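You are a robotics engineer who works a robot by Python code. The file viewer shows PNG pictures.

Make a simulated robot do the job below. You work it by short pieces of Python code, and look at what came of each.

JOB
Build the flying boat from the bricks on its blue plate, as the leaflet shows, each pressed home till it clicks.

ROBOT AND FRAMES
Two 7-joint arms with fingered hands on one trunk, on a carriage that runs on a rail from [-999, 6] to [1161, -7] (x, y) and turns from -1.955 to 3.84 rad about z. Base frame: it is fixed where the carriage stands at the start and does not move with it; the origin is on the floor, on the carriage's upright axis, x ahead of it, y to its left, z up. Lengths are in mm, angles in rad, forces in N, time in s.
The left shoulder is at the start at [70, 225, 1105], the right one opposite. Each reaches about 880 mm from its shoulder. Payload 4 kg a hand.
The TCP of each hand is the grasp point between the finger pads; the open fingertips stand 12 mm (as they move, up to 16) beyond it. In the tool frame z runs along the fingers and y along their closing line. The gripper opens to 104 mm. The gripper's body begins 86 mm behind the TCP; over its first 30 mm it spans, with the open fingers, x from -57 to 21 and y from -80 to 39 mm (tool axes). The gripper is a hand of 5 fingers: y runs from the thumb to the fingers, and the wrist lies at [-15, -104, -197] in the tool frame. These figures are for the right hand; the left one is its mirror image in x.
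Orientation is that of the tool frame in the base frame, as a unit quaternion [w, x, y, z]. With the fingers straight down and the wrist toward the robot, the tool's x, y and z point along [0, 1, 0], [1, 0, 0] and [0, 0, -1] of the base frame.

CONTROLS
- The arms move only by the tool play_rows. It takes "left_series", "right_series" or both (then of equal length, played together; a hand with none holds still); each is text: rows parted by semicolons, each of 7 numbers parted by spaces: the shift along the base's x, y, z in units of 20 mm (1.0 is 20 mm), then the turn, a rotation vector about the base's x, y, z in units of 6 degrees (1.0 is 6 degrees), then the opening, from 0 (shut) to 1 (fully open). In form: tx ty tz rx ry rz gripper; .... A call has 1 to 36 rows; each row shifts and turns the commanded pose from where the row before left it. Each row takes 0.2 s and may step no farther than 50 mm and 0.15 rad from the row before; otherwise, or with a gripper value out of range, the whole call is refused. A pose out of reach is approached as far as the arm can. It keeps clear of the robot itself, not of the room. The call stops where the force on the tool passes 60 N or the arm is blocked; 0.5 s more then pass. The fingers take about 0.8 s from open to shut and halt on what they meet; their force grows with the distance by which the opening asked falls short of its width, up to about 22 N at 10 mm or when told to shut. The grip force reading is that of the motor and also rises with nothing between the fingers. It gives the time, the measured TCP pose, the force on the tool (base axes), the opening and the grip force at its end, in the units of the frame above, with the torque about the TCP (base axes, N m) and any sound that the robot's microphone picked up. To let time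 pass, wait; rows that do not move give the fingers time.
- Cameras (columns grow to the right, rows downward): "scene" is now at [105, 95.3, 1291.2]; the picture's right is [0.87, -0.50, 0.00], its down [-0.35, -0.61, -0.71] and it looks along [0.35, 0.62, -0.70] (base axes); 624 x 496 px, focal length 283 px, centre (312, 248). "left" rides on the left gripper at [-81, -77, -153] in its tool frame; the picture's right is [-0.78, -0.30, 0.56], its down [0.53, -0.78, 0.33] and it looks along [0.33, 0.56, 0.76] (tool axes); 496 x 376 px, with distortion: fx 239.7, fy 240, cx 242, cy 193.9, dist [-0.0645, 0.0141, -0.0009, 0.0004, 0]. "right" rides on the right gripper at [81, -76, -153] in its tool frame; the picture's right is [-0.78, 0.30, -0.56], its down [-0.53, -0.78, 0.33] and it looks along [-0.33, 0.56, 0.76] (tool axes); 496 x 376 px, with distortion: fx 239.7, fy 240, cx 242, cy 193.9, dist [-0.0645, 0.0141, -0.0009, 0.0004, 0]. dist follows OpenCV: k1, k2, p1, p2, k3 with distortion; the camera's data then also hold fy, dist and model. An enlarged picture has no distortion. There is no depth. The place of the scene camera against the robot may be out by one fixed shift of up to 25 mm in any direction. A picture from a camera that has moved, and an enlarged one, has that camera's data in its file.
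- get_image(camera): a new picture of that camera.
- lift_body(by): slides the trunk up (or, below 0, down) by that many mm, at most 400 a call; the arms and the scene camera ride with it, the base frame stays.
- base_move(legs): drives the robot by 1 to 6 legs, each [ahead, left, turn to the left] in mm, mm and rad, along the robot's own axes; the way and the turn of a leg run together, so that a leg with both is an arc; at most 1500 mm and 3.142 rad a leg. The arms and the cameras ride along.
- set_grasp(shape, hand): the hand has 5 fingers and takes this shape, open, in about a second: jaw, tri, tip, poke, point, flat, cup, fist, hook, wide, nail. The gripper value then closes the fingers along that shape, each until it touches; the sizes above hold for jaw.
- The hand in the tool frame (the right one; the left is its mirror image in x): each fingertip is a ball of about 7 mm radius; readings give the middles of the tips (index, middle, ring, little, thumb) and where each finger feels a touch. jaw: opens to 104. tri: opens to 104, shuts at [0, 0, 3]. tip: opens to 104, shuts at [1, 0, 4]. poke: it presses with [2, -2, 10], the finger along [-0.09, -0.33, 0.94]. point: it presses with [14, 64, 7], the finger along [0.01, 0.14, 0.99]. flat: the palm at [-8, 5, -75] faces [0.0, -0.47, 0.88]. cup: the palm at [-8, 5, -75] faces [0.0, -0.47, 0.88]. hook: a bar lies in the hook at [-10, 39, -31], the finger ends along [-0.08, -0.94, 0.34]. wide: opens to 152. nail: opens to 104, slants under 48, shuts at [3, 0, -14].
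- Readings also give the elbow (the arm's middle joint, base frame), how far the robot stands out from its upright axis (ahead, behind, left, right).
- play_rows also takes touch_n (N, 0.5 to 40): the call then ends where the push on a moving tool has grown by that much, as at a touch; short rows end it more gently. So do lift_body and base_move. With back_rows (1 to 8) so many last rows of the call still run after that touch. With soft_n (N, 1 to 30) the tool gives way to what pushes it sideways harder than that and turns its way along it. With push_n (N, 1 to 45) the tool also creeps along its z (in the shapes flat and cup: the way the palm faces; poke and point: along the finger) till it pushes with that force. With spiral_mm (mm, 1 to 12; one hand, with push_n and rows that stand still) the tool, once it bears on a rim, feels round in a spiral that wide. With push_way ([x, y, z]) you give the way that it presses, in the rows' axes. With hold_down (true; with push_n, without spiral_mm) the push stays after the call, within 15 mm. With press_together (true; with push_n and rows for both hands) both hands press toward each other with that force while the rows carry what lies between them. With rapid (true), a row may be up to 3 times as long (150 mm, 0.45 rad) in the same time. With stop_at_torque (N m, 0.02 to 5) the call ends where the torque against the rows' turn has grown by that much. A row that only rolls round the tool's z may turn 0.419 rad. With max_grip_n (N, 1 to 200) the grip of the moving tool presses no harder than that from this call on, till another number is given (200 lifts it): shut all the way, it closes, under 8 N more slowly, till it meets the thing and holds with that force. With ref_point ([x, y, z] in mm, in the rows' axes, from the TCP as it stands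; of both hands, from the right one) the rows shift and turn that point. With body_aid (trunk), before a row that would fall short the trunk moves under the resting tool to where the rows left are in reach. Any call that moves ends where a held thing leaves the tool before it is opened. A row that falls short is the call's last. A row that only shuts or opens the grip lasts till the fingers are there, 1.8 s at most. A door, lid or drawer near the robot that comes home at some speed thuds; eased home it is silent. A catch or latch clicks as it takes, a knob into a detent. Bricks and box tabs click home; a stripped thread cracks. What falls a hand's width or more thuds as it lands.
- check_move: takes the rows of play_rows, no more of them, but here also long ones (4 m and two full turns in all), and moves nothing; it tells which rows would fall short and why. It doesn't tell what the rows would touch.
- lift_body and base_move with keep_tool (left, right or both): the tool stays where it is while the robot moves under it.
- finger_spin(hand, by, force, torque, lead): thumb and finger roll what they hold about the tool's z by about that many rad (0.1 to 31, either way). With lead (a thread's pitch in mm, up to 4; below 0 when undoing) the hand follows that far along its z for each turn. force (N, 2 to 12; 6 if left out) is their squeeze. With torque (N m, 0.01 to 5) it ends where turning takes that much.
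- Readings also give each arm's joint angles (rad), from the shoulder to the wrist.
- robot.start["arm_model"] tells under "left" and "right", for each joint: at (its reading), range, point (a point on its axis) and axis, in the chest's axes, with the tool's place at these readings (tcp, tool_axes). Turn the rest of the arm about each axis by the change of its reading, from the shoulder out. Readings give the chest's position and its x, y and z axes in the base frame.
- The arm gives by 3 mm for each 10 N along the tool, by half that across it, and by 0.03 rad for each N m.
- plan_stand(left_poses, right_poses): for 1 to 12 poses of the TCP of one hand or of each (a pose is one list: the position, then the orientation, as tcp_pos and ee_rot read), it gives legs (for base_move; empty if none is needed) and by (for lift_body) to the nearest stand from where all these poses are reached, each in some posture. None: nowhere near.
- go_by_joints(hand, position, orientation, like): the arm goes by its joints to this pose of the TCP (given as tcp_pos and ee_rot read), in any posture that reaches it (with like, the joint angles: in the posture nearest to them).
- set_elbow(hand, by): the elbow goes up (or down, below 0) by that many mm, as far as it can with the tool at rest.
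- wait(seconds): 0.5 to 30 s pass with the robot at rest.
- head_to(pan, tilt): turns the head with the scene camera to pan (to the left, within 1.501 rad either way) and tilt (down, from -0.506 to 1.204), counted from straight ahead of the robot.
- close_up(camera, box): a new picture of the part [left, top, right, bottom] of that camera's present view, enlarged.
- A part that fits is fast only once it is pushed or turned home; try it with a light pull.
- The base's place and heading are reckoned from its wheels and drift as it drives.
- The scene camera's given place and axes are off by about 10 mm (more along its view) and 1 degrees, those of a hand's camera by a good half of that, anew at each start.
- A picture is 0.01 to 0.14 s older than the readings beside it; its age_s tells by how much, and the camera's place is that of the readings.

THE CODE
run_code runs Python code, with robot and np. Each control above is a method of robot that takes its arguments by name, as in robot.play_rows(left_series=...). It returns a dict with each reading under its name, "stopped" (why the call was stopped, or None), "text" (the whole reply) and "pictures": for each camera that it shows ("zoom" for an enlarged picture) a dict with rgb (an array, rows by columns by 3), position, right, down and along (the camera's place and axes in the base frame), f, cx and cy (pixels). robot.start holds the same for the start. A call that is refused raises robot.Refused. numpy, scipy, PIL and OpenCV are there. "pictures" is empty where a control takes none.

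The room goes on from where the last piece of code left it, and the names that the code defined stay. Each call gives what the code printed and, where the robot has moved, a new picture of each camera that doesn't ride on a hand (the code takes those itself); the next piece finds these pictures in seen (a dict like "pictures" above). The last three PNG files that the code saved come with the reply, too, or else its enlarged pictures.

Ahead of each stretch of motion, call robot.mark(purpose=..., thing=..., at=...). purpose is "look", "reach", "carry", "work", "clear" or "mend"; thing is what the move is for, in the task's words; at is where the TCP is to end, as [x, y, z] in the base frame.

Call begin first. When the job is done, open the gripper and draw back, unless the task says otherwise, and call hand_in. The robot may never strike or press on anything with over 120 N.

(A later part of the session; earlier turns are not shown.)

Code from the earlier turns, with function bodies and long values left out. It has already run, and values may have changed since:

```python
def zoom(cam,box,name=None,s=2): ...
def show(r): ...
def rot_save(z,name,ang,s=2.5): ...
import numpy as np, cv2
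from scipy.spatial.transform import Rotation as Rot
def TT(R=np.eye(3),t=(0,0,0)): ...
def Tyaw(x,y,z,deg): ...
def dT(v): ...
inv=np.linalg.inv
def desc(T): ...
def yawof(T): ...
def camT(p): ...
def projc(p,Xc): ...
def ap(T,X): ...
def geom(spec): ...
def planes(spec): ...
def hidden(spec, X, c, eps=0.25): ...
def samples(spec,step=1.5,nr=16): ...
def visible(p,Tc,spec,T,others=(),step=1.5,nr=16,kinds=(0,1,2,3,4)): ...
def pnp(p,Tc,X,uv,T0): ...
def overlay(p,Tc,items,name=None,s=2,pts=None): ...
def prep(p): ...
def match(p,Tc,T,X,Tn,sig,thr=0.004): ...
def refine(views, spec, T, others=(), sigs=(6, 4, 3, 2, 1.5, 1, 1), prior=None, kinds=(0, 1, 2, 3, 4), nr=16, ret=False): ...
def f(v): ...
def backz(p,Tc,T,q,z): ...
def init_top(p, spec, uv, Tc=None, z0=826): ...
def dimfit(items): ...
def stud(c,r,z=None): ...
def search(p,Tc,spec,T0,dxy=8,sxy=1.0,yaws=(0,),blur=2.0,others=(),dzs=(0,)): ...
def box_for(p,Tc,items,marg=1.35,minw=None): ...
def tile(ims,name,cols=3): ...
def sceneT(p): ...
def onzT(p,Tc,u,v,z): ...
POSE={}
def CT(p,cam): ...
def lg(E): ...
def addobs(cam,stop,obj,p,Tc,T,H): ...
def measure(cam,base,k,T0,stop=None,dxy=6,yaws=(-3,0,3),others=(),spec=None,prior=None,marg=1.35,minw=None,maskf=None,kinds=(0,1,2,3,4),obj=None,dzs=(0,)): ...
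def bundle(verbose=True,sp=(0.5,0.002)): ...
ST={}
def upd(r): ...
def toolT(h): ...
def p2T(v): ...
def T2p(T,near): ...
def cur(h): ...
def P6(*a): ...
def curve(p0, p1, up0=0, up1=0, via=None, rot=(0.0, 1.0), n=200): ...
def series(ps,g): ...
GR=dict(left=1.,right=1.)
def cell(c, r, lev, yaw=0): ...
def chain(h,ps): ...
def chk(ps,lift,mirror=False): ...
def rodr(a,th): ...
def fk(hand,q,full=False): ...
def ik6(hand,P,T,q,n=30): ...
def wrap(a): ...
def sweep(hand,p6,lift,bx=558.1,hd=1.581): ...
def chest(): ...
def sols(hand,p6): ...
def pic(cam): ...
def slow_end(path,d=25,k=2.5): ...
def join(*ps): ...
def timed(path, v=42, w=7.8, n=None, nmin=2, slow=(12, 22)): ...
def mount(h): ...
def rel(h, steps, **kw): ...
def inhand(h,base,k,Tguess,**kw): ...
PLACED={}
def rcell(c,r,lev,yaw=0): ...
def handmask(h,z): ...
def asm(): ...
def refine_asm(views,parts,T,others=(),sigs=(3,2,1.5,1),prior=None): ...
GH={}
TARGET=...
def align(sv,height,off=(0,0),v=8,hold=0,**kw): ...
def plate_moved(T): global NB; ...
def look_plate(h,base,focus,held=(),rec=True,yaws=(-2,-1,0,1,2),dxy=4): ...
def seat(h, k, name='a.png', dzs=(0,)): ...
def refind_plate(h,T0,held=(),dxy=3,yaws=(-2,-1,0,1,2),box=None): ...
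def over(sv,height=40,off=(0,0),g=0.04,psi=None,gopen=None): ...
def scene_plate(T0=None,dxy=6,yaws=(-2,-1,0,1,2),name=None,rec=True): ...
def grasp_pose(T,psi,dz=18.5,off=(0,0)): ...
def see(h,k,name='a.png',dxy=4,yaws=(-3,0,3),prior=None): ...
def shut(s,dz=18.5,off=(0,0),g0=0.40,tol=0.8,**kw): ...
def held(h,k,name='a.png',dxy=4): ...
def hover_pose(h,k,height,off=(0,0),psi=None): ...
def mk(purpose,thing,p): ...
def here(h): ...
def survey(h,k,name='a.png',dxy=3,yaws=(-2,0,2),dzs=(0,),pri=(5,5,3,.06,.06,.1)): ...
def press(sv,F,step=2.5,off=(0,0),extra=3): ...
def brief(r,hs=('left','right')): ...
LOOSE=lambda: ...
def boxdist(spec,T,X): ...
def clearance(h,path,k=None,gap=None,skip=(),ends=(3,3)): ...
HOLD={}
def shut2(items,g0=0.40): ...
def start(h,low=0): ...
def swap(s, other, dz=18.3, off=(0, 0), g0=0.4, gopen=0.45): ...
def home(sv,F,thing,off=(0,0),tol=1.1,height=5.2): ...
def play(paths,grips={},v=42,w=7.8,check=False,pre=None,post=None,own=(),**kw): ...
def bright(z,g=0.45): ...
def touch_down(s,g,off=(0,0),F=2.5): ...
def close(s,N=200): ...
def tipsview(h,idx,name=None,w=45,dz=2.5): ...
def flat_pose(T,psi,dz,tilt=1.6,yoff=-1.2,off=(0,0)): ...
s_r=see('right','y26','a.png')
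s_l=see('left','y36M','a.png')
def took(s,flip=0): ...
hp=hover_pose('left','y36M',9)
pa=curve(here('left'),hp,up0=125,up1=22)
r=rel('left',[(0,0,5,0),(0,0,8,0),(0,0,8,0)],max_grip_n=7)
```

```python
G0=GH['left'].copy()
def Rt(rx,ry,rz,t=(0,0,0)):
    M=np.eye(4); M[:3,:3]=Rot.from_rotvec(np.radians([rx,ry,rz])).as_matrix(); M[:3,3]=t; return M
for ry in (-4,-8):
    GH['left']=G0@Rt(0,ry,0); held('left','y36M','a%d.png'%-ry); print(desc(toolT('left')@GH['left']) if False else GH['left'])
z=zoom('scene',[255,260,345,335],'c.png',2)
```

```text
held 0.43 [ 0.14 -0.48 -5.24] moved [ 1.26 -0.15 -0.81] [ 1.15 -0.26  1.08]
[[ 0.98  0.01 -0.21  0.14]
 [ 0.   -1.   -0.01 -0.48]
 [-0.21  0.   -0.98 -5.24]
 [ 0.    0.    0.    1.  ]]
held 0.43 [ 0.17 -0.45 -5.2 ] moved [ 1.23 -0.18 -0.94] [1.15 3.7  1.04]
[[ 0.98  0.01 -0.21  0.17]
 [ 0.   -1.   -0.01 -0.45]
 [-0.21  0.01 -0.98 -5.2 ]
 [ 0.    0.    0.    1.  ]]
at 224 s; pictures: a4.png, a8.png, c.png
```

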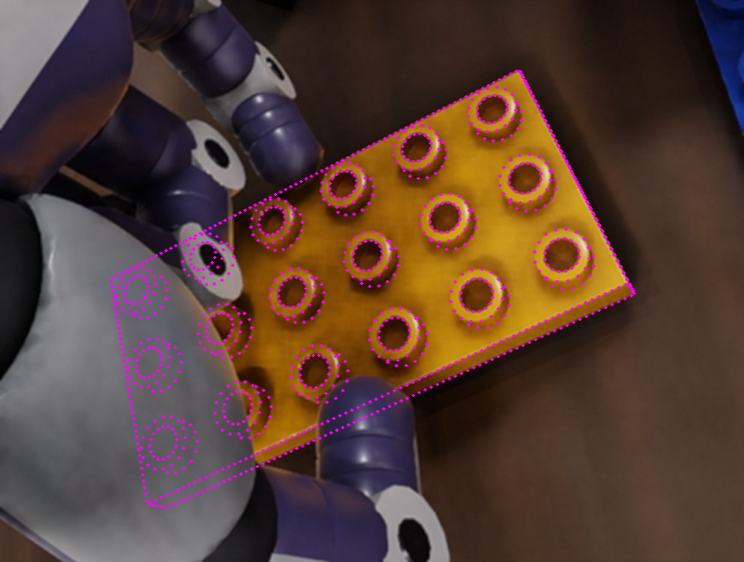

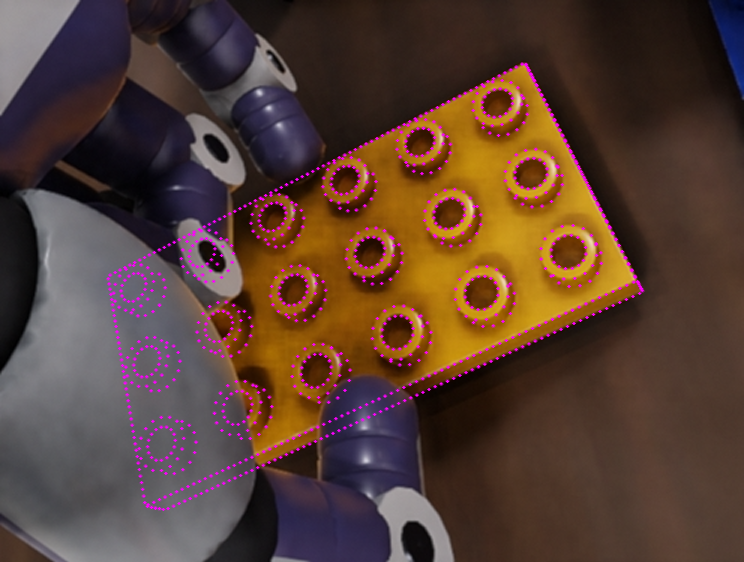

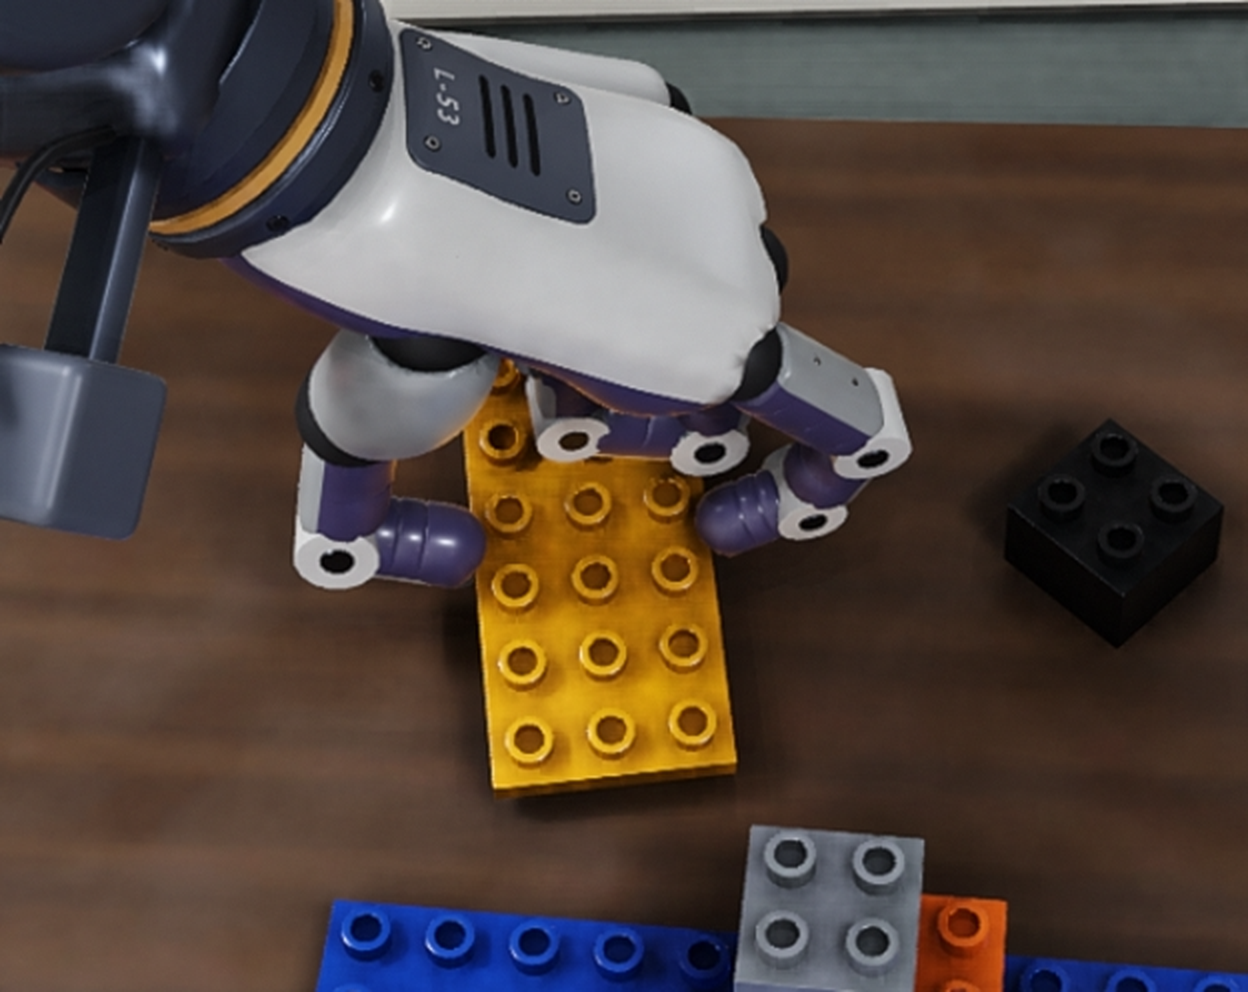

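```python
hp=hover_pose('left','y36M',13)
print(hp)
pa=curve(here('left'),hp,up0=105,up1=30,rot=(0.0,0.6))
print(np.round(pa[::20],1))
print(clearance('left',pa,'y36M',60))
c=play({'left':pa},{'left':0},v=22,check=True); print(c)
```

```text
[560.81 484.61 886.59  -3.79 -12.03   1.18]
[[505.3 613.6 844.8   8.7   0.3   0.2]
 [506.8 610.  872.5   7.8  -0.6   0.3]
 [511.1 600.1 892.6   5.5  -2.9   0.5]
 [517.4 585.5 906.    2.4  -5.9   0.7]
 [525.  567.8 913.6  -0.6  -8.9   0.9]
 [533.2 548.6 916.4  -2.9 -11.2   1.1]
 [541.5 529.5 915.   -3.8 -12.    1.2]
 [549.1 511.9 910.4  -3.8 -12.    1.2]
 [555.2 497.5 903.5  -3.8 -12.    1.2]
 [559.4 487.9 895.1  -3.8 -12.    1.2]]
['gyL 11.7 (tip at 191 of 194)']
12 rows: every row is in reach
at 224 s; pictures: scene
```

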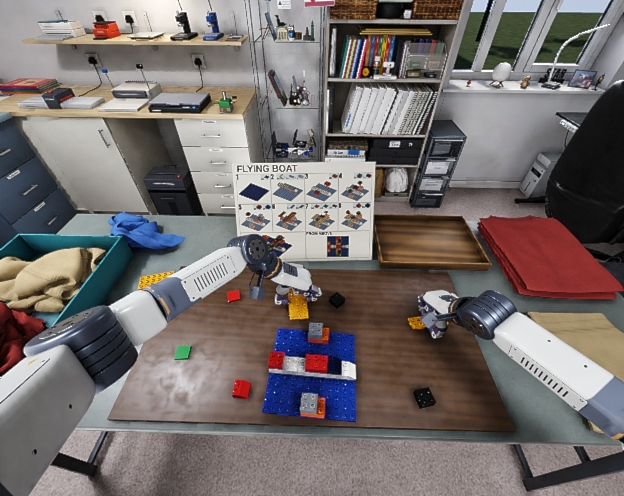

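```python
mk('carry','yellow 3x6 plate (far wing)',hp)
r=play({'left':pa[:48]},{'left':0},v=22)
print(r['left_fingertips'],r['left_width'],r.get('left_touch'))
held('left','y36M')
```

```text
t 225.2 | stopped:  | heard: None {}
  left [512.6  596.4  899.6    4.06  -3.91   0.51] F [0.2, -0.1, -0.1] M [0.02, -0.02, 0.01] w 42.0 gf 7.3 q [ 1.06  0.34 -1.19  1.06  1.62 -1.15 -0.98] [[2.2, 25.1, -7.8], None, None, None, [1.8, -23.8, -7.1]]
[[-1.7, 28.0, -14.5], [8.7, -2.4, -59.3], [24.5, -4.2, -66.0], [37.5, -5.1, -70.7], [-0.5, -28.8, -15.2]] 42.0 [[2.2, 25.1, -7.8], None, None, None, [1.8, -23.8, -7.1]]
held 0.41 [ 0.26 -0.43 -5.19] moved [ 0.08 -0.02 -0.03] [-0.   -0.76  0.04]
at 225 s; pictures: scene, a.png
```

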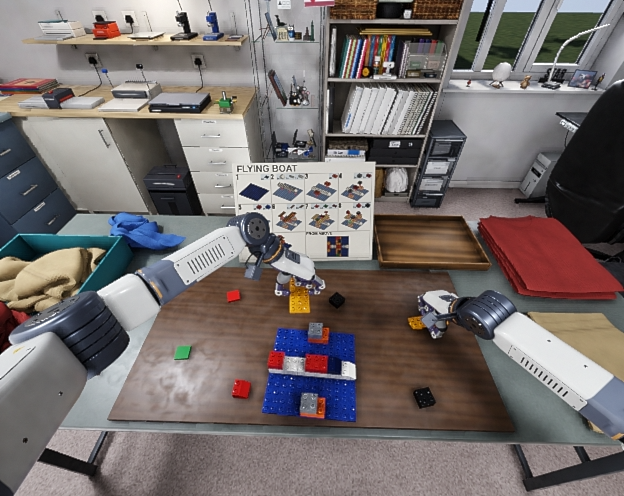

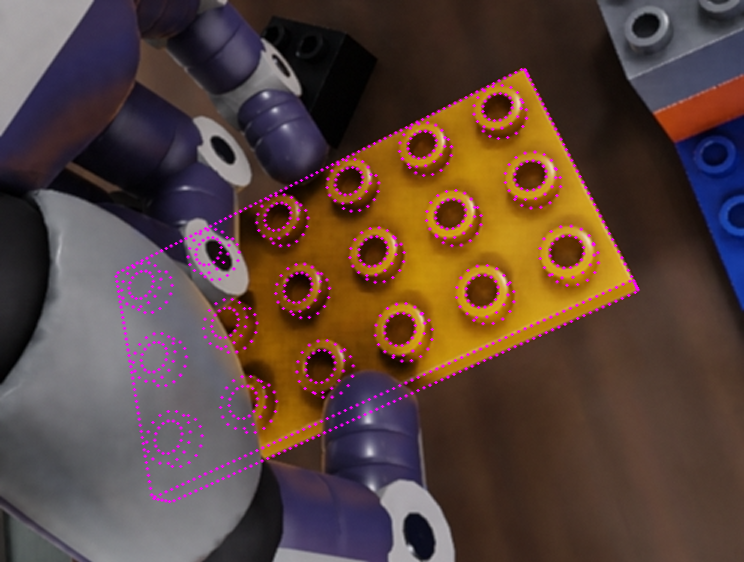

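```python
hp=hover_pose('left','y36M',10)
pa=curve(here('left'),hp,up0=22,up1=32,rot=(0.0,0.5))
print(hp, clearance('left',pa,'y36M',60))
mk('carry','yellow 3x6 plate (far wing)',hp)
r=play({'left':pa},{'left':0},v=24)
print(r['left_fingertips'],r['left_width'],r.get('left_touch'))
held('left','y36M','b.png')
sv=survey('left','y36M','a.png')
z=zoom('scene',[255,290,365,400],'c.png',2)
```

```text
[560.78 484.47 883.64  -3.84 -12.79   1.25] ['gyL 9.8 (part at 134 of 137)', 'r23 9.6 (part at 134 of 137)', 'bsl 10.0 (part at 134 of 137)']
t 227.3 | stopped:  | heard: None {}
  left [562.9  483.7  883.1   -3.83 -13.11   1.25] F [0.2, 0.6, 0.2] M [0.0, -0.03, -0.02] w 42.0 gf 6.7 q [ 0.96  0.35 -1.25  1.32  1.63 -1.2  -0.82] [[2.8, 23.8, -7.6], None, None, None, [2.0, -23.4, -7.2]]
[[-1.7, 28.0, -14.5], [8.7, -2.4, -59.3], [24.5, -4.2, -66.0], [37.5, -5.1, -70.7], [-0.5, -28.8, -15.2]] 42.0 [[2.8, 23.8, -7.6], None, None, None, [2.0, -23.4, -7.2]]
held 0.40 [ 0.24 -0.44 -5.19] moved [-0.02  0.02  0.  ] [ 0.03 -0.39 -0.03]
held 0.41 [ 0.24 -0.45 -5.23] moved [0.01 0.01 0.04] [ 0.06 -0.02  0.01] | plate 0.58 xyz -0.09 0.91 1.63 yaw 0.16 up(0.17,0.06)deg
  off its seat: xyz -1.79 -3.05 9.29 yaw -0.23 up(-0.03,0.21)deg
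at 227 s; pictures: scene, b.png, a.png, c.png
```

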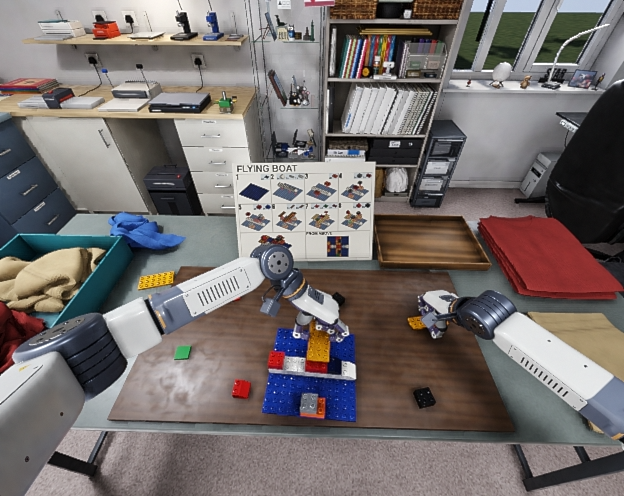

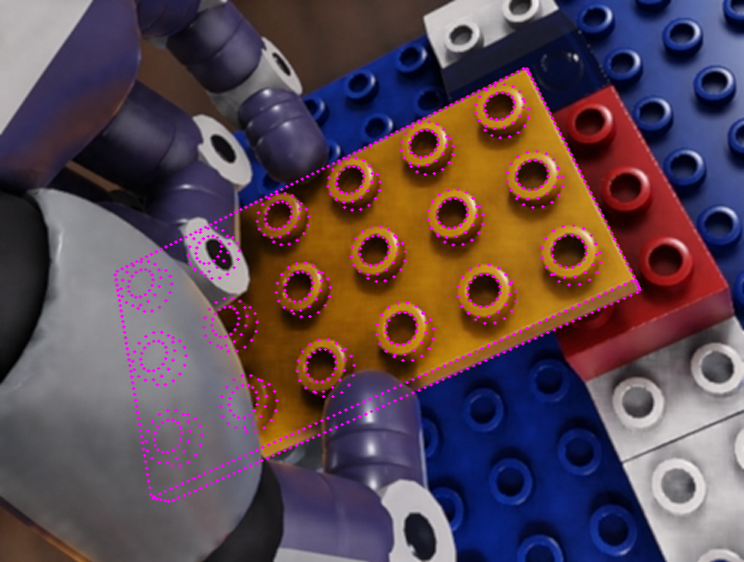

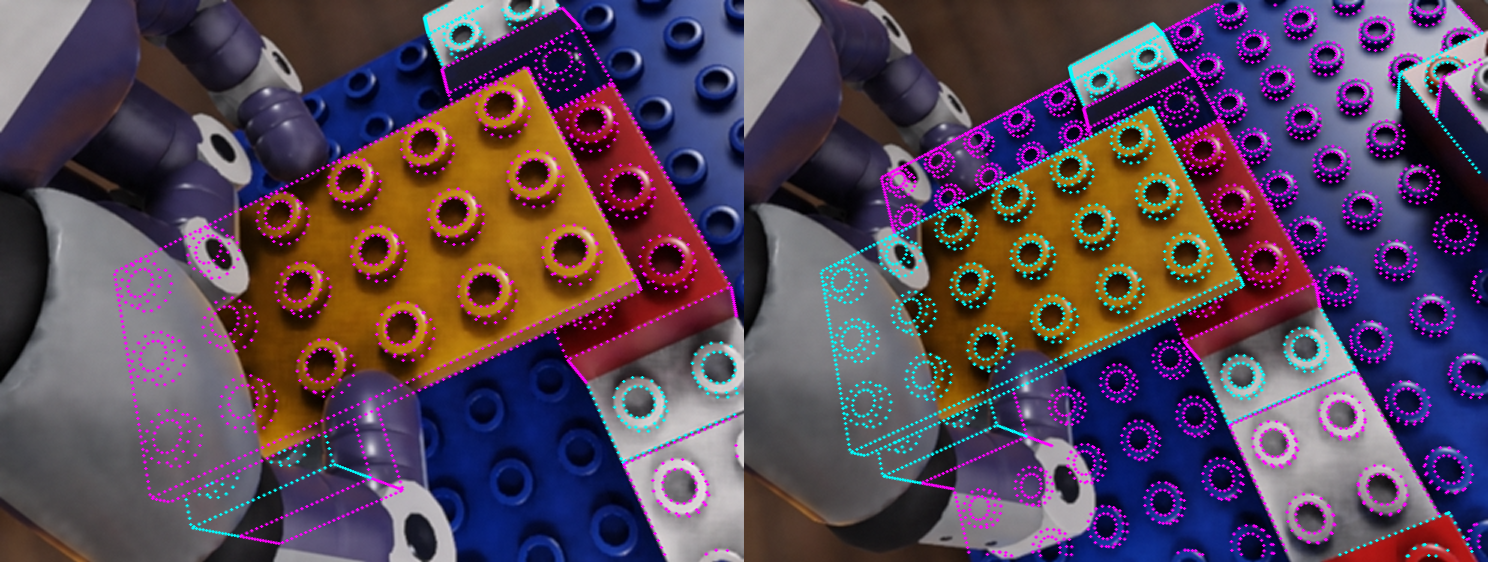

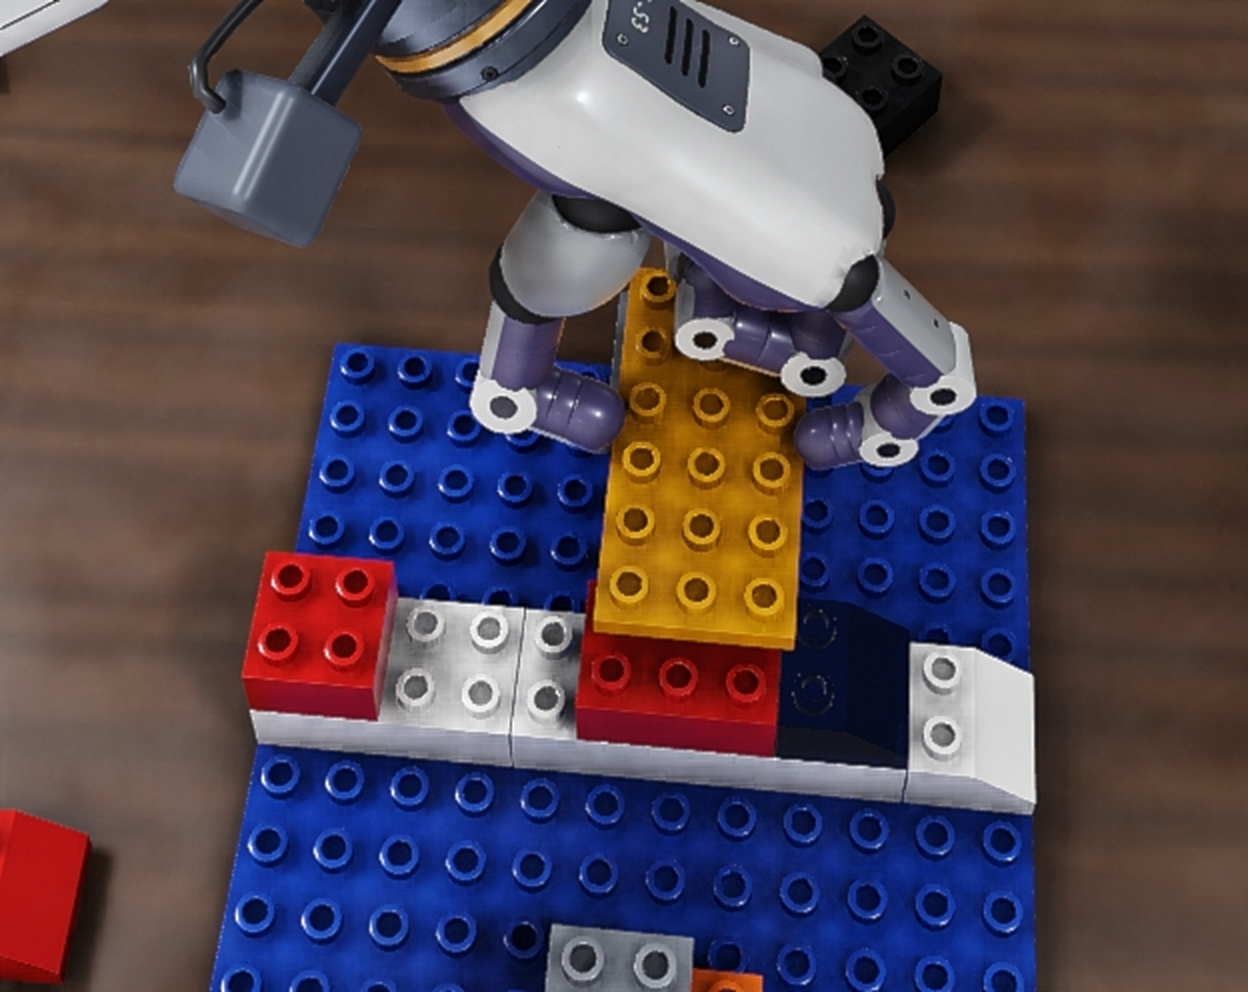

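```python
r=align(sv,5.2)
sv=survey('left','y36M','a.png')
```

```text
align by [-2.94  1.99 -4.09  0.25 -0.03  0.15]
t 228.1 | stopped:  | heard: None {}
  left [559.4  487.   879.3   -3.34 -12.54   1.58] F [-0.2, -0.2, 0.2] M [-0.01, -0.02, -0.03] w 42.0 gf 7.2 q [ 0.98  0.36 -1.28  1.31  1.63 -1.18 -0.82] [[3.0, 24.0, -8.4], None, None, None, [1.3, -23.6, -7.1]]
held 0.41 [ 0.25 -0.45 -5.22] moved [ 0.   -0.   -0.01] [-0.    0.09  0.  ] | plate 0.58 xyz -0.10 0.71 0.19 yaw 0.19 up(0.11,-0.03)deg
  off its seat: xyz 0.65 -0.50 4.99 yaw 0.26 up(-0.50,-0.36)deg
at 228 s; pictures: scene, a.png
```

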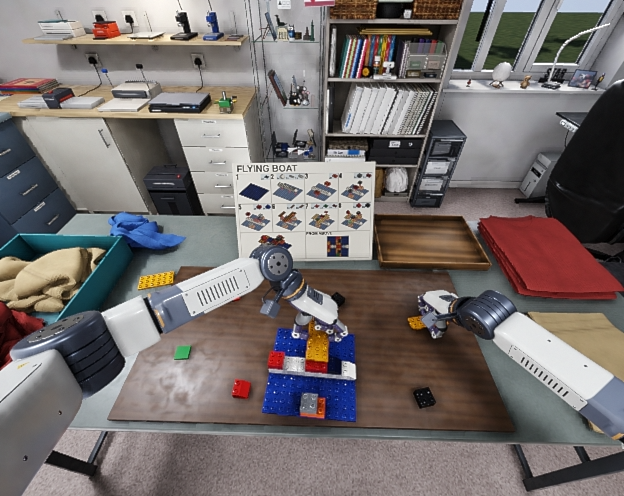

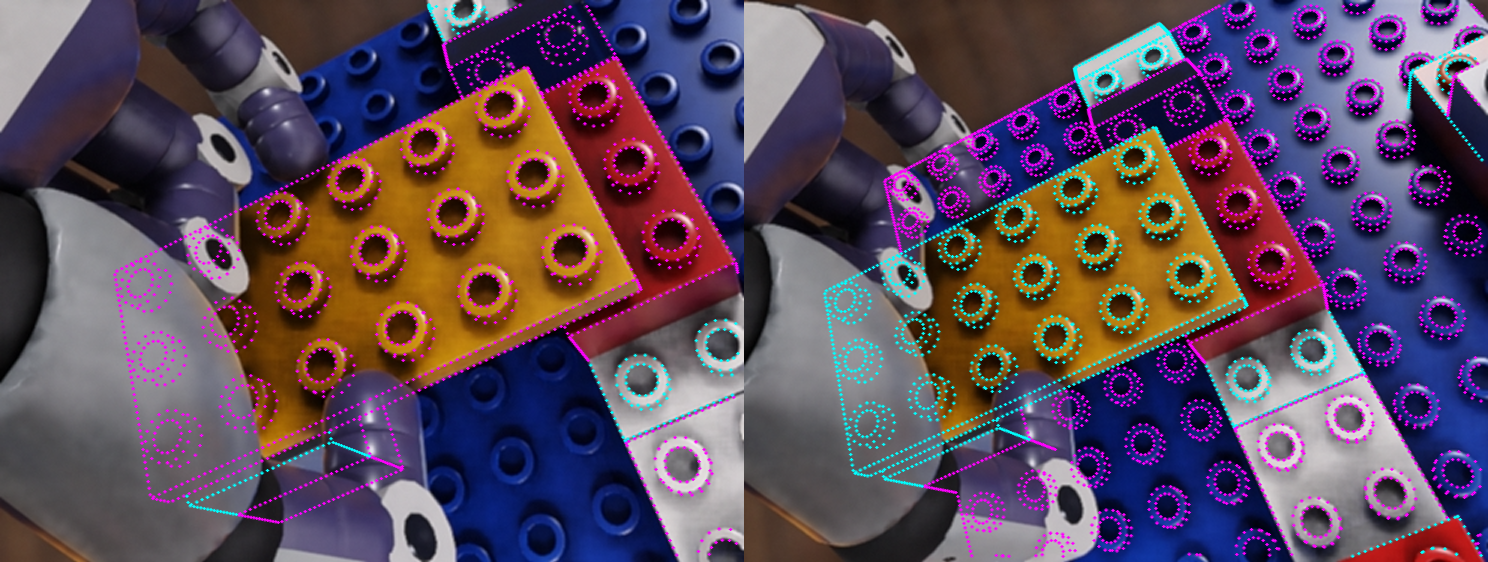

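```python
robot.mark(purpose='work',thing='yellow 3x6 plate (far wing)',at=[559,486,874])
r=press(sv,5,step=1.5)
print(ST['left_fingertips'],ST.get('left_touch'))
sv=survey('left','y36M','a.png')
```

```text
press after [-0.52 -0.67  0.02 -0.3  -0.51 -0.26]
t 229.5 | stopped: stopped in row 5 (left hand): the force on the tool changed by as much as was asked; the c | heard: None {}
  left [558.6  484.9  877.5   -3.92 -13.04   1.18] F [-0.3, -0.7, -0.2] M [0.01, 0.0, 0.02] w 42.0 gf 7.0 q [ 0.97  0.36 -1.28  1.3   1.65 -1.18 -0.84] [[2.7, 22.8, -7.7], None, None, None, [1.9, -23.7, -7.4]]
[[-1.7, 28.0, -14.5], [8.7, -2.4, -59.3], [24.5, -4.2, -66.0], [37.5, -5.1, -70.7], [-0.5, -28.8, -15.2]] [[2.7, 22.8, -7.7], None, None, None, [1.9, -23.7, -7.4]]
held 0.41 [ 0.07 -0.39 -5.34] moved [-0.15 -0.06  0.16] [0.43 0.35 0.3 ] | plate 0.58 xyz -1.43 -0.78 2.18 yaw 0.37 up(0.15,0.06)deg
  off its seat: xyz -0.03 -0.04 3.30 yaw -0.10 up(0.33,-0.26)deg
at 230 s; pictures: scene, a.png
```

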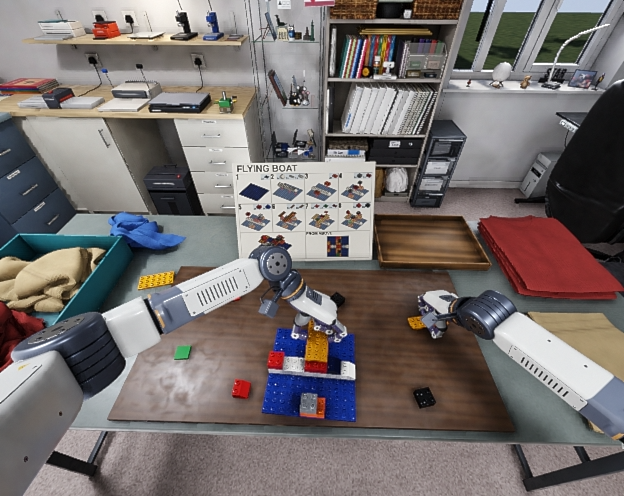

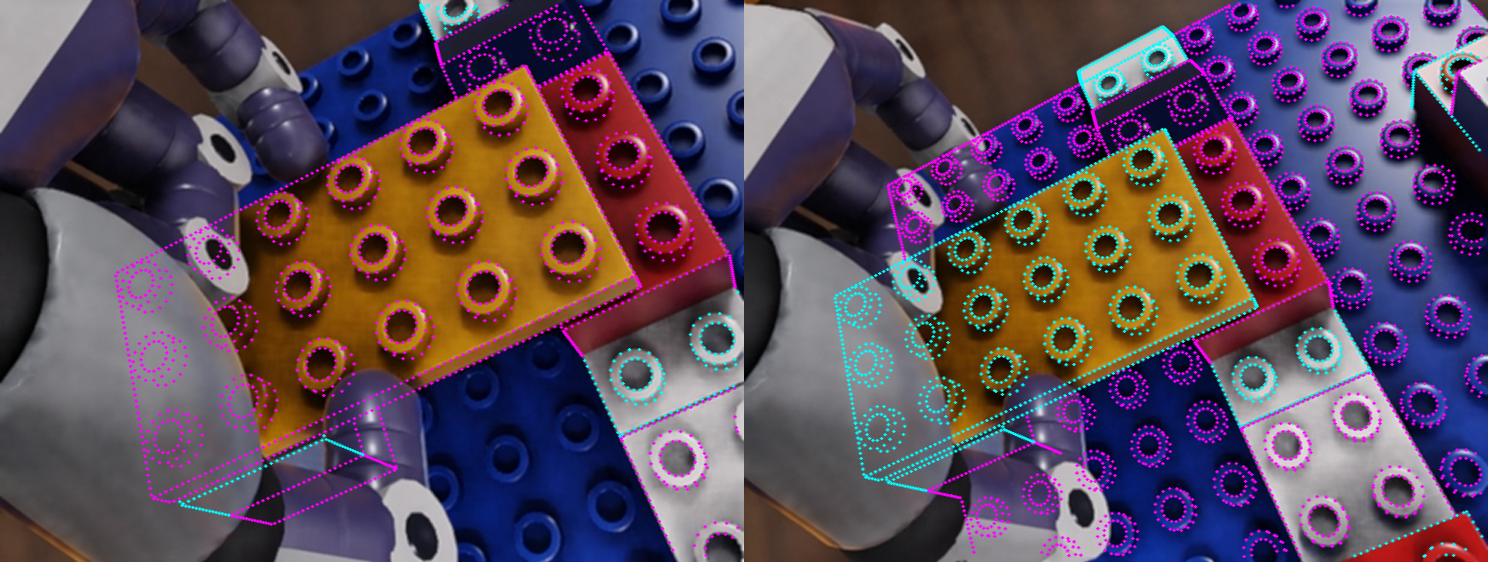

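```python
robot.mark(purpose='work',thing='yellow 3x6 plate (far wing)',at=[559,485,873])
r=rel('left',[(0,0,-0.5,0),(0,0,-0.5,0)]+[(0,0,-1.8,0)]*7,touch_n=19,max_grip_n=22)
print(ST['left_fingertips'],r.get('left_touch'))
sv=survey('left','y36M','a.png',dzs=(0,-3))
```

```text
t 231.9 | stopped: stopped in row 9 (left hand): the force on the tool changed by as much as was asked; the c | heard: None {}
  left [560.   487.3  876.1   -4.08 -13.04   1.2 ] F [-0.2, 0.8, 4.1] M [0.02, 0.01, -0.09] w 41.6 gf 22.2 q [ 0.97  0.35 -1.27  1.28  1.65 -1.19 -0.86] [[2.1, 23.8, -8.4], None, None, None, [0.5, -23.4, -6.8]]
[[-1.7, 28.0, -14.5], [8.7, -2.4, -59.3], [24.7, -4.2, -65.3], [37.5, -5.1, -70.7], [-1.5, -28.1, -13.9]] [[2.1, 23.8, -8.4], None, None, None, [0.5, -23.4, -6.8]]
  plate has moved [-0.65 -0.52 -0.36] 0.7717871068681228
held 0.43 [-0.95  0.05 -5.22] moved [-1.01 -0.44  0.11] [-0.06  1.77  0.69] | plate 0.57 xyz 0.00 -0.00 -0.36 yaw 0.00 up(0.16,-0.04)deg
  off its seat: xyz -0.08 -0.03 1.48 yaw -0.07 up(2.04,-0.23)deg
at 232 s; pictures: scene, a.png
```

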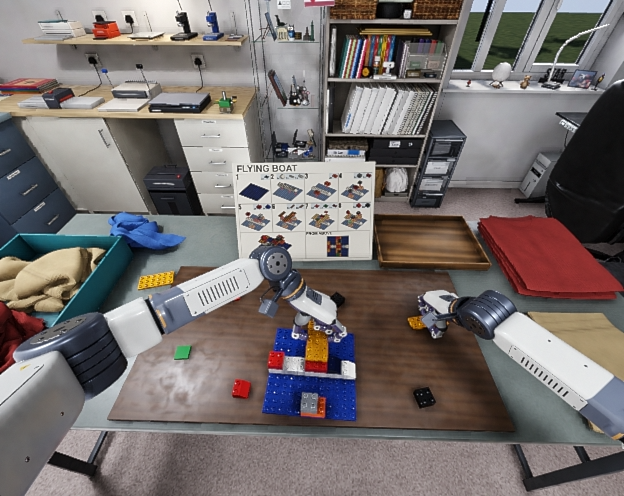

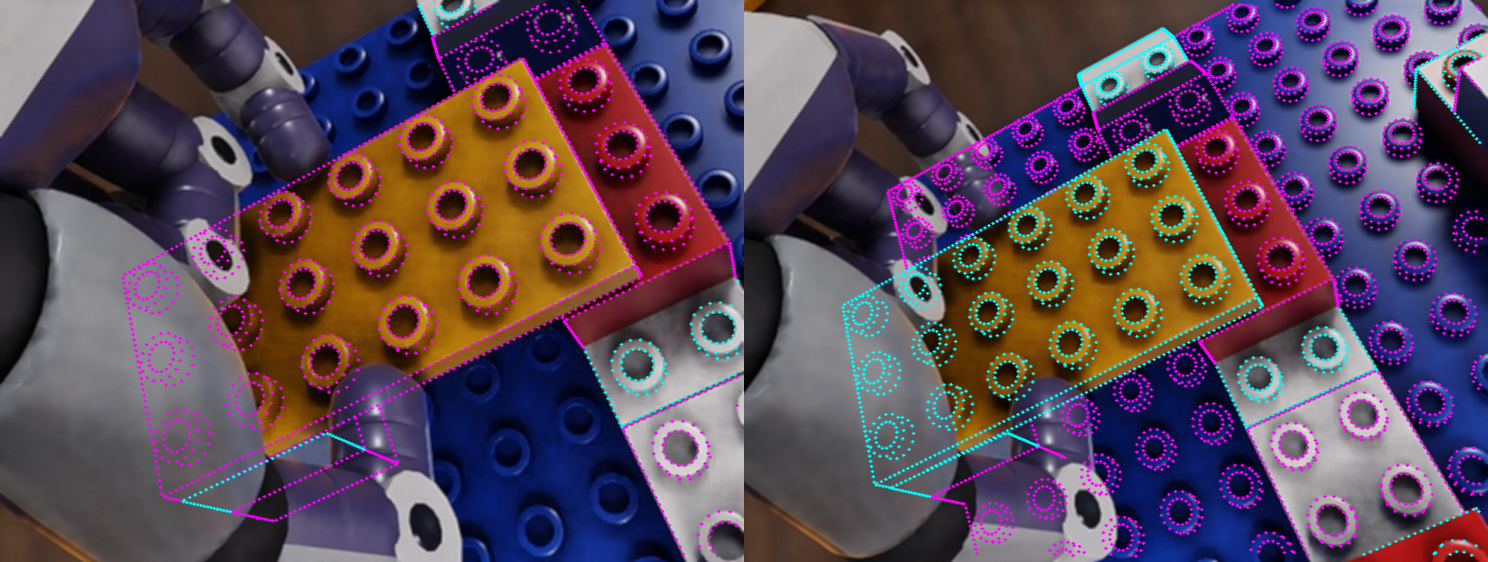

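```python
r=rel('left',[(0,0,-2.5,0)]*3+[(0,0,-1.8,0)]*6,touch_n=25)
print(ST['left_fingertips'],r.get('left_touch'))
sv=survey('left','y36M','a.png',dzs=(0,-2))
```

```text
t 234.3 | stopped: stopped in row 9 (left hand): the force on the tool changed by as much as was asked; the c | heard: click {}
  left [561.4  489.9  872.6   -4.16 -12.4    0.69] F [-1.9, 0.0, 4.1] M [-0.03, -0.04, -0.03] w 42.1 gf 22.3 q [ 0.96  0.35 -1.26  1.28  1.64 -1.18 -0.88] [[1.3, 23.7, -8.3], None, None, None, [-0.2, -22.8, -6.6]]
[[-1.7, 28.0, -14.5], [8.7, -2.4, -59.3], [24.7, -4.2, -65.3], [37.5, -5.1, -70.7], [-3.6, -28.1, -13.7]] [[1.3, 23.7, -8.3], None, None, None, [-0.2, -22.8, -6.6]]
  plate has moved [0.72 3.4  0.64] 0.4169698081624404
held 0.42 [-1.3  -0.24 -6.35] moved [-0.13  0.29  1.17] [ 0.32 -1.02  0.49] | plate 0.58 xyz -0.00 0.00 0.64 yaw -0.00 up(0.19,-0.04)deg
  off its seat: xyz -0.06 -0.08 -0.00 yaw -0.08 up(0.40,0.04)deg
at 234 s; pictures: scene, a.png
```

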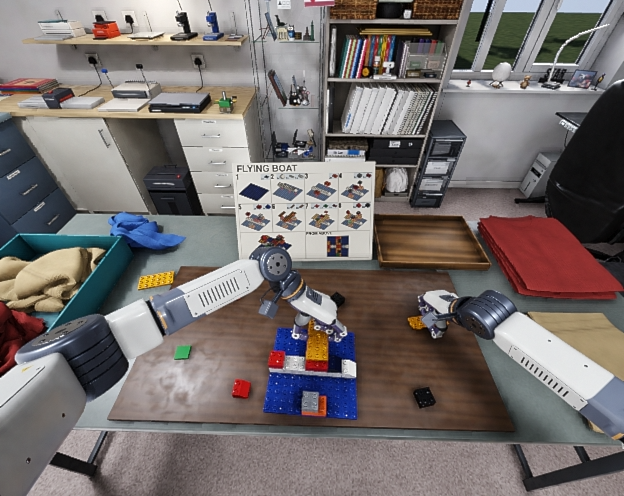

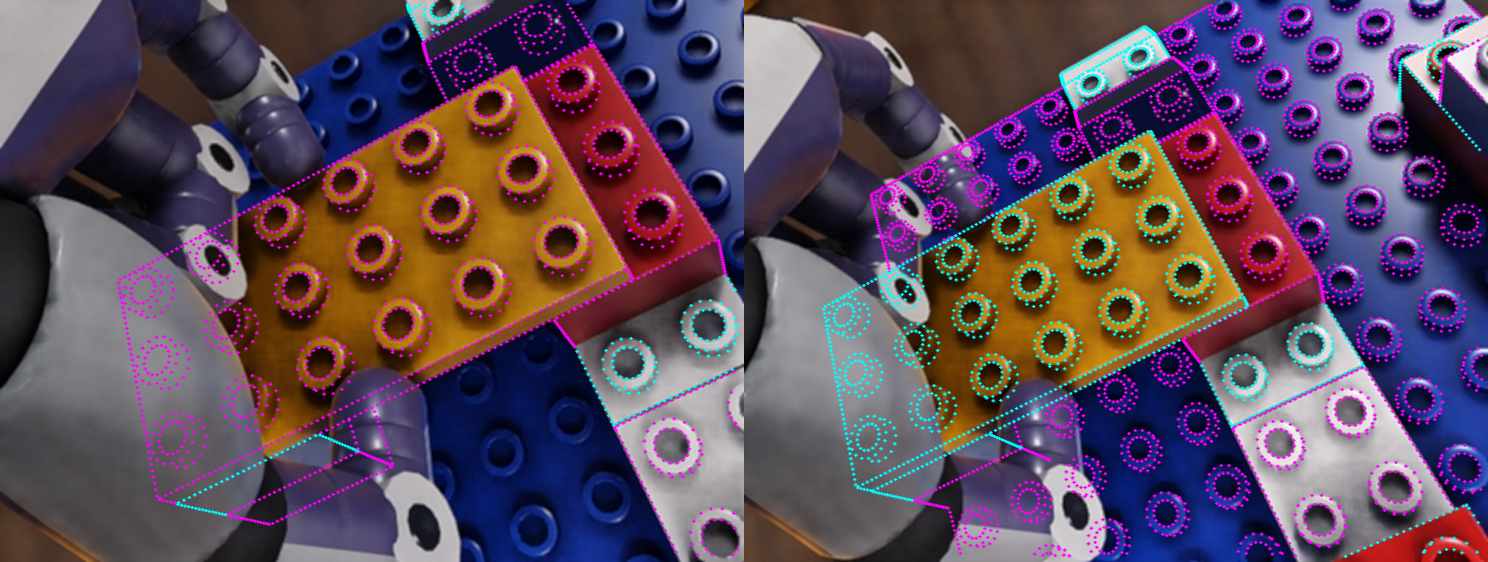

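```python
print(type(PLACED),PLACED if not isinstance(PLACED,dict) else list(PLACED))
if isinstance(PLACED,dict): print(PLACED['bsl'], TARGET['bsl'])
def placed(k):
    if isinstance(PLACED,dict): PLACED[k]=TARGET[k]
    elif k not in PLACED: PLACED.append(k)
placed('y36M'); HOLD['left']=None
print(desc(POSE['BP']))
took(s_r,0)
def rows2(L,R,**kw):
    f=lambda S:';'.join(' '.join('%.4f'%v for v in ([s[0]/20,s[1]/20,s[2]/20]+([a/6 for a in s[3:6]] if len(s)==7 else [0,0,0])+[s[-1]])) for s in S)
    r=robot.play_rows(left_series=f(L),right_series=f(R),**kw); upd(r); GR['left']=L[-1][-1]; GR['right']=R[-1][-1]; brief(r); return r
robot.mark(purpose='clear',thing='yellow 3x6 plate (far wing)',at=[561,490,890])
r=rows2([(0,0,1.2,0),(0,0,0,0.46),(0,0,0,0.46),(0,0,5,0.46),(0,0,10,0.46)],
        [(0,0,0,0),(0,0,0,0),(0,0,5,0),(0,0,8,0),(0,0,8,0)],max_grip_n=9)
print(r['left_fingertips'][::4],r['right_fingertips'][::4])
held('right','y26','b.png'); print(GH['right'])
ss=seat('left','y36M','a.png')
```

```text
<class 'dict'> ['w26', 'w24', 'wsl', 'orR', 'orL', 'gyR', 'gyL', 'r23', 'r22', 'bsl']
[[ 1.    0.    0.   48.  ]
 [ 0.    1.    0.    0.  ]
 [ 0.    0.    1.   25.55]
 [ 0.    0.    0.    1.  ]] [[ 1.    0.    0.   48.  ]
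 [ 0.    1.    0.    0.  ]
 [ 0.    0.    1.   25.55]
 [ 0.    0.    0.    1.  ]]
xyz 549.32 441.47 833.94 yaw -2.89 up(0.00,-0.00)deg
t 236.2 | stopped:  | heard: None {}
  left [560.1  490.3  886.7   -4.16 -12.57   0.54] F [-0.6, 0.1, -0.3] M [-0.02, 0.02, -0.01] w 48.6 gf 0.0 q [ 0.97  0.36 -1.25  1.31  1.64 -1.2  -0.85] 
  right [844.   571.1  846.7   99.18   0.11   0.12] F [-0.2, 0.1, -0.1] M [0.0, 0.01, -0.01] w 25.7 gf 8.9 q [ 0.47  0.85 -0.75  1.65  0.64 -0.9   0.5 ] [[-0.5, 15.2, -8.5], None, None, None, [-0.6, -16.2, -9.5]]
[[-1.9, 31.3, -13.8], [-2.0, -32.2, -14.5]] [[1.6, 19.7, -12.9], [1.7, -21.9, -15.7]]
held 0.41 [-0.08 -0.63 -7.02] moved [ 0.16  0.28 -0.46] [ 0.05 -3.48 -0.1 ]
[[-1.    0.01  0.06 -0.08]
 [ 0.01  1.   -0.   -0.63]
 [-0.06 -0.   -1.   -7.02]
 [ 0.    0.    0.    1.  ]]
piece 0.43 plate 0.60 xyz 0.23 -0.39 1.50 yaw -0.06 up(0.17,-0.08)deg
  off its seat: xyz -0.01 -0.03 0.01 yaw -0.06 up(0.33,0.07)deg
  tool over seat [0.61 0.06 7.03]
at 236 s; pictures: scene, b.png, a.png
```

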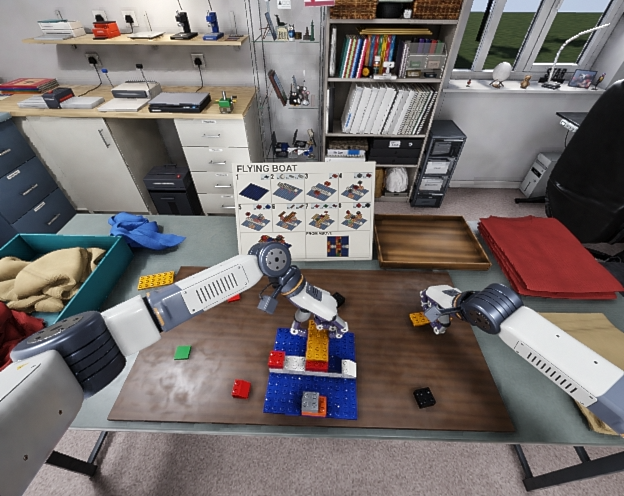

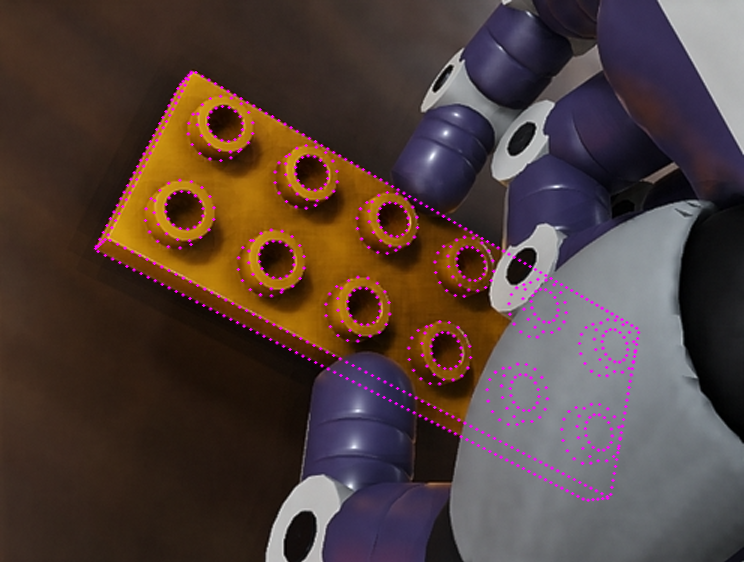

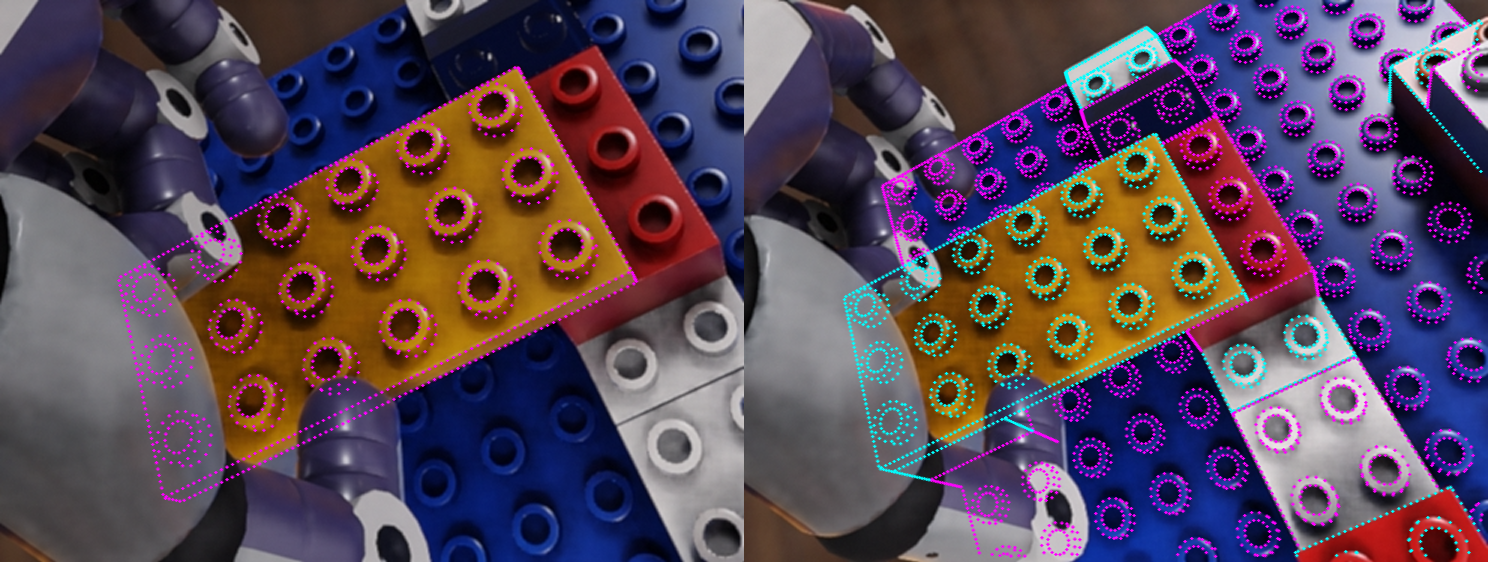

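```python
gl=grasp_pose(POSE['y36L'],106,7)
hr=hover_pose('right','y26',9.5)
print(gl,hr)
pl_=curve(here('left'),gl,up0=45,up1=70,rot=(0.05,0.85))
pr_=curve(here('right'),hr,up0=110,up1=55,rot=(0.05,0.8))
print(np.round(pl_[::25],1)); print(np.round(pr_[::25],1))
print(clearance('left',pl_,None,60)); print(clearance('right',pr_,'y26',44))
print(play({'left':pl_,'right':pr_},{'left':0.46,'right':0},v=36,check=True))
```

```text
[ 79.08 697.31 828.73 105.72   0.     0.  ] [468.78 445.   881.15 176.68  -3.71   0.16]
[[560.1 489.1 887.2  -4.2 -12.4   0.7]
 [539.2 498.2 900.5  -1.4 -12.1   0.7]
 [484.3 522.  906.9  13.2 -10.5   0.6]
 [406.6 555.6 906.9  35.9  -7.9   0.4]
 [317.8 594.  900.9  61.5  -5.    0.3]
 [229.2 632.4 889.5  85.1  -2.3   0.1]
 [152.2 665.7 873.2 101.3  -0.5   0. ]
 [ 98.4 689.  852.4 105.7   0.    0. ]]
[[846.4 570.7 847.8  99.1   0.    0.2]
 [830.  565.3 883.2 101.4  -0.1   0.2]
 [786.9 550.9 907.4 112.9  -0.6   0.2]
 [725.9 530.6 921.3 130.5  -1.5   0.2]
 [656.2 507.4 926.4 149.8  -2.4   0.2]
 [586.6 484.2 923.6 166.3  -3.2   0.2]
 [526.2 464.1 914.2 175.8  -3.7   0.2]
 [483.9 450.  899.4 176.7  -3.7   0.2]]
['gyL 6.6 (tip at 39 of 548)', 'y36M -1.6 (tip at 21 of 548)', 'y36L 5.2 (tip at 543 of 548)']
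['w24 10.5 (tip at 438 of 442)', 'r22 -2.3 (tip at 438 of 442)', 'y36M 11.3 (tip at 387 of 442)']
21 rows: every row is in reach
at 236 s; pictures: scene
```

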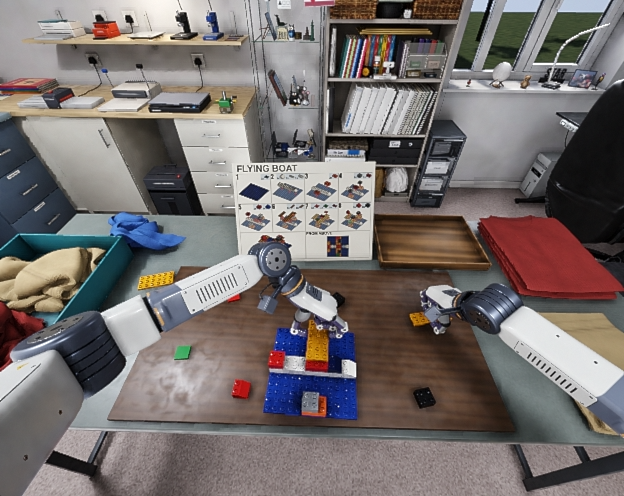

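```python
mk('carry','yellow 2x6 plate (tail)',hr)
r=play({'left':pl_,'right':pr_},{'left':0.46,'right':0},v=36)
print(r['left_fingertips'][::4],r['right_fingertips'][::4])
held('right','y26','b.png')
sv=survey('right','y26','a.png')
s_l=see('left','y36L','c.png')
```

```text
t 240.9 | stopped:  | heard: None {}
  left [ 79.8  698.2  828.1  105.63  -0.1   -0.13] F [0.6, 0.6, -0.7] M [0.0, -0.01, 0.02] w 48.6 gf 0.0 q [ 0.95  0.67 -1.06  0.67  1.   -0.63  0.32] 
  right [467.2  444.5  879.4  176.43  -3.8    0.36] F [0.2, 0.6, 0.1] M [0.02, -0.01, -0.02] w 25.7 gf 9.1 q [ 0.78  0.26 -1.16  1.57  1.13 -1.11 -0.44] [[-1.3, 15.2, -8.6], None, None, None, [0.0, -17.4, -8.3]]
[[-1.9, 31.3, -13.8], [-2.0, -32.2, -14.5]] [[1.6, 19.7, -12.9], [1.7, -21.9, -15.7]]
held 0.41 [-0.32 -0.65 -6.83] moved [ 0.23 -0.02 -0.2 ] [-0.41 -4.85 -0.07]
held 0.41 [-0.34 -0.64 -6.85] moved [0.02 0.01 0.02] [ 0.03 -0.09 -0.03] | plate 0.66 xyz 2.36 -0.18 -0.67 yaw 0.05 up(-0.09,0.24)deg
  off its seat: xyz 0.99 2.54 8.02 yaw -0.35 up(-5.16,0.30)deg
seen 0.40 y36L xyz 78.71 697.05 823.09 yaw 15.74 up(-0.11,0.14)deg | in tool [-0.11 -0.43  6.09] psi-yaw 89.81
at 241 s; pictures: scene, b.png, a.png, c.png
```

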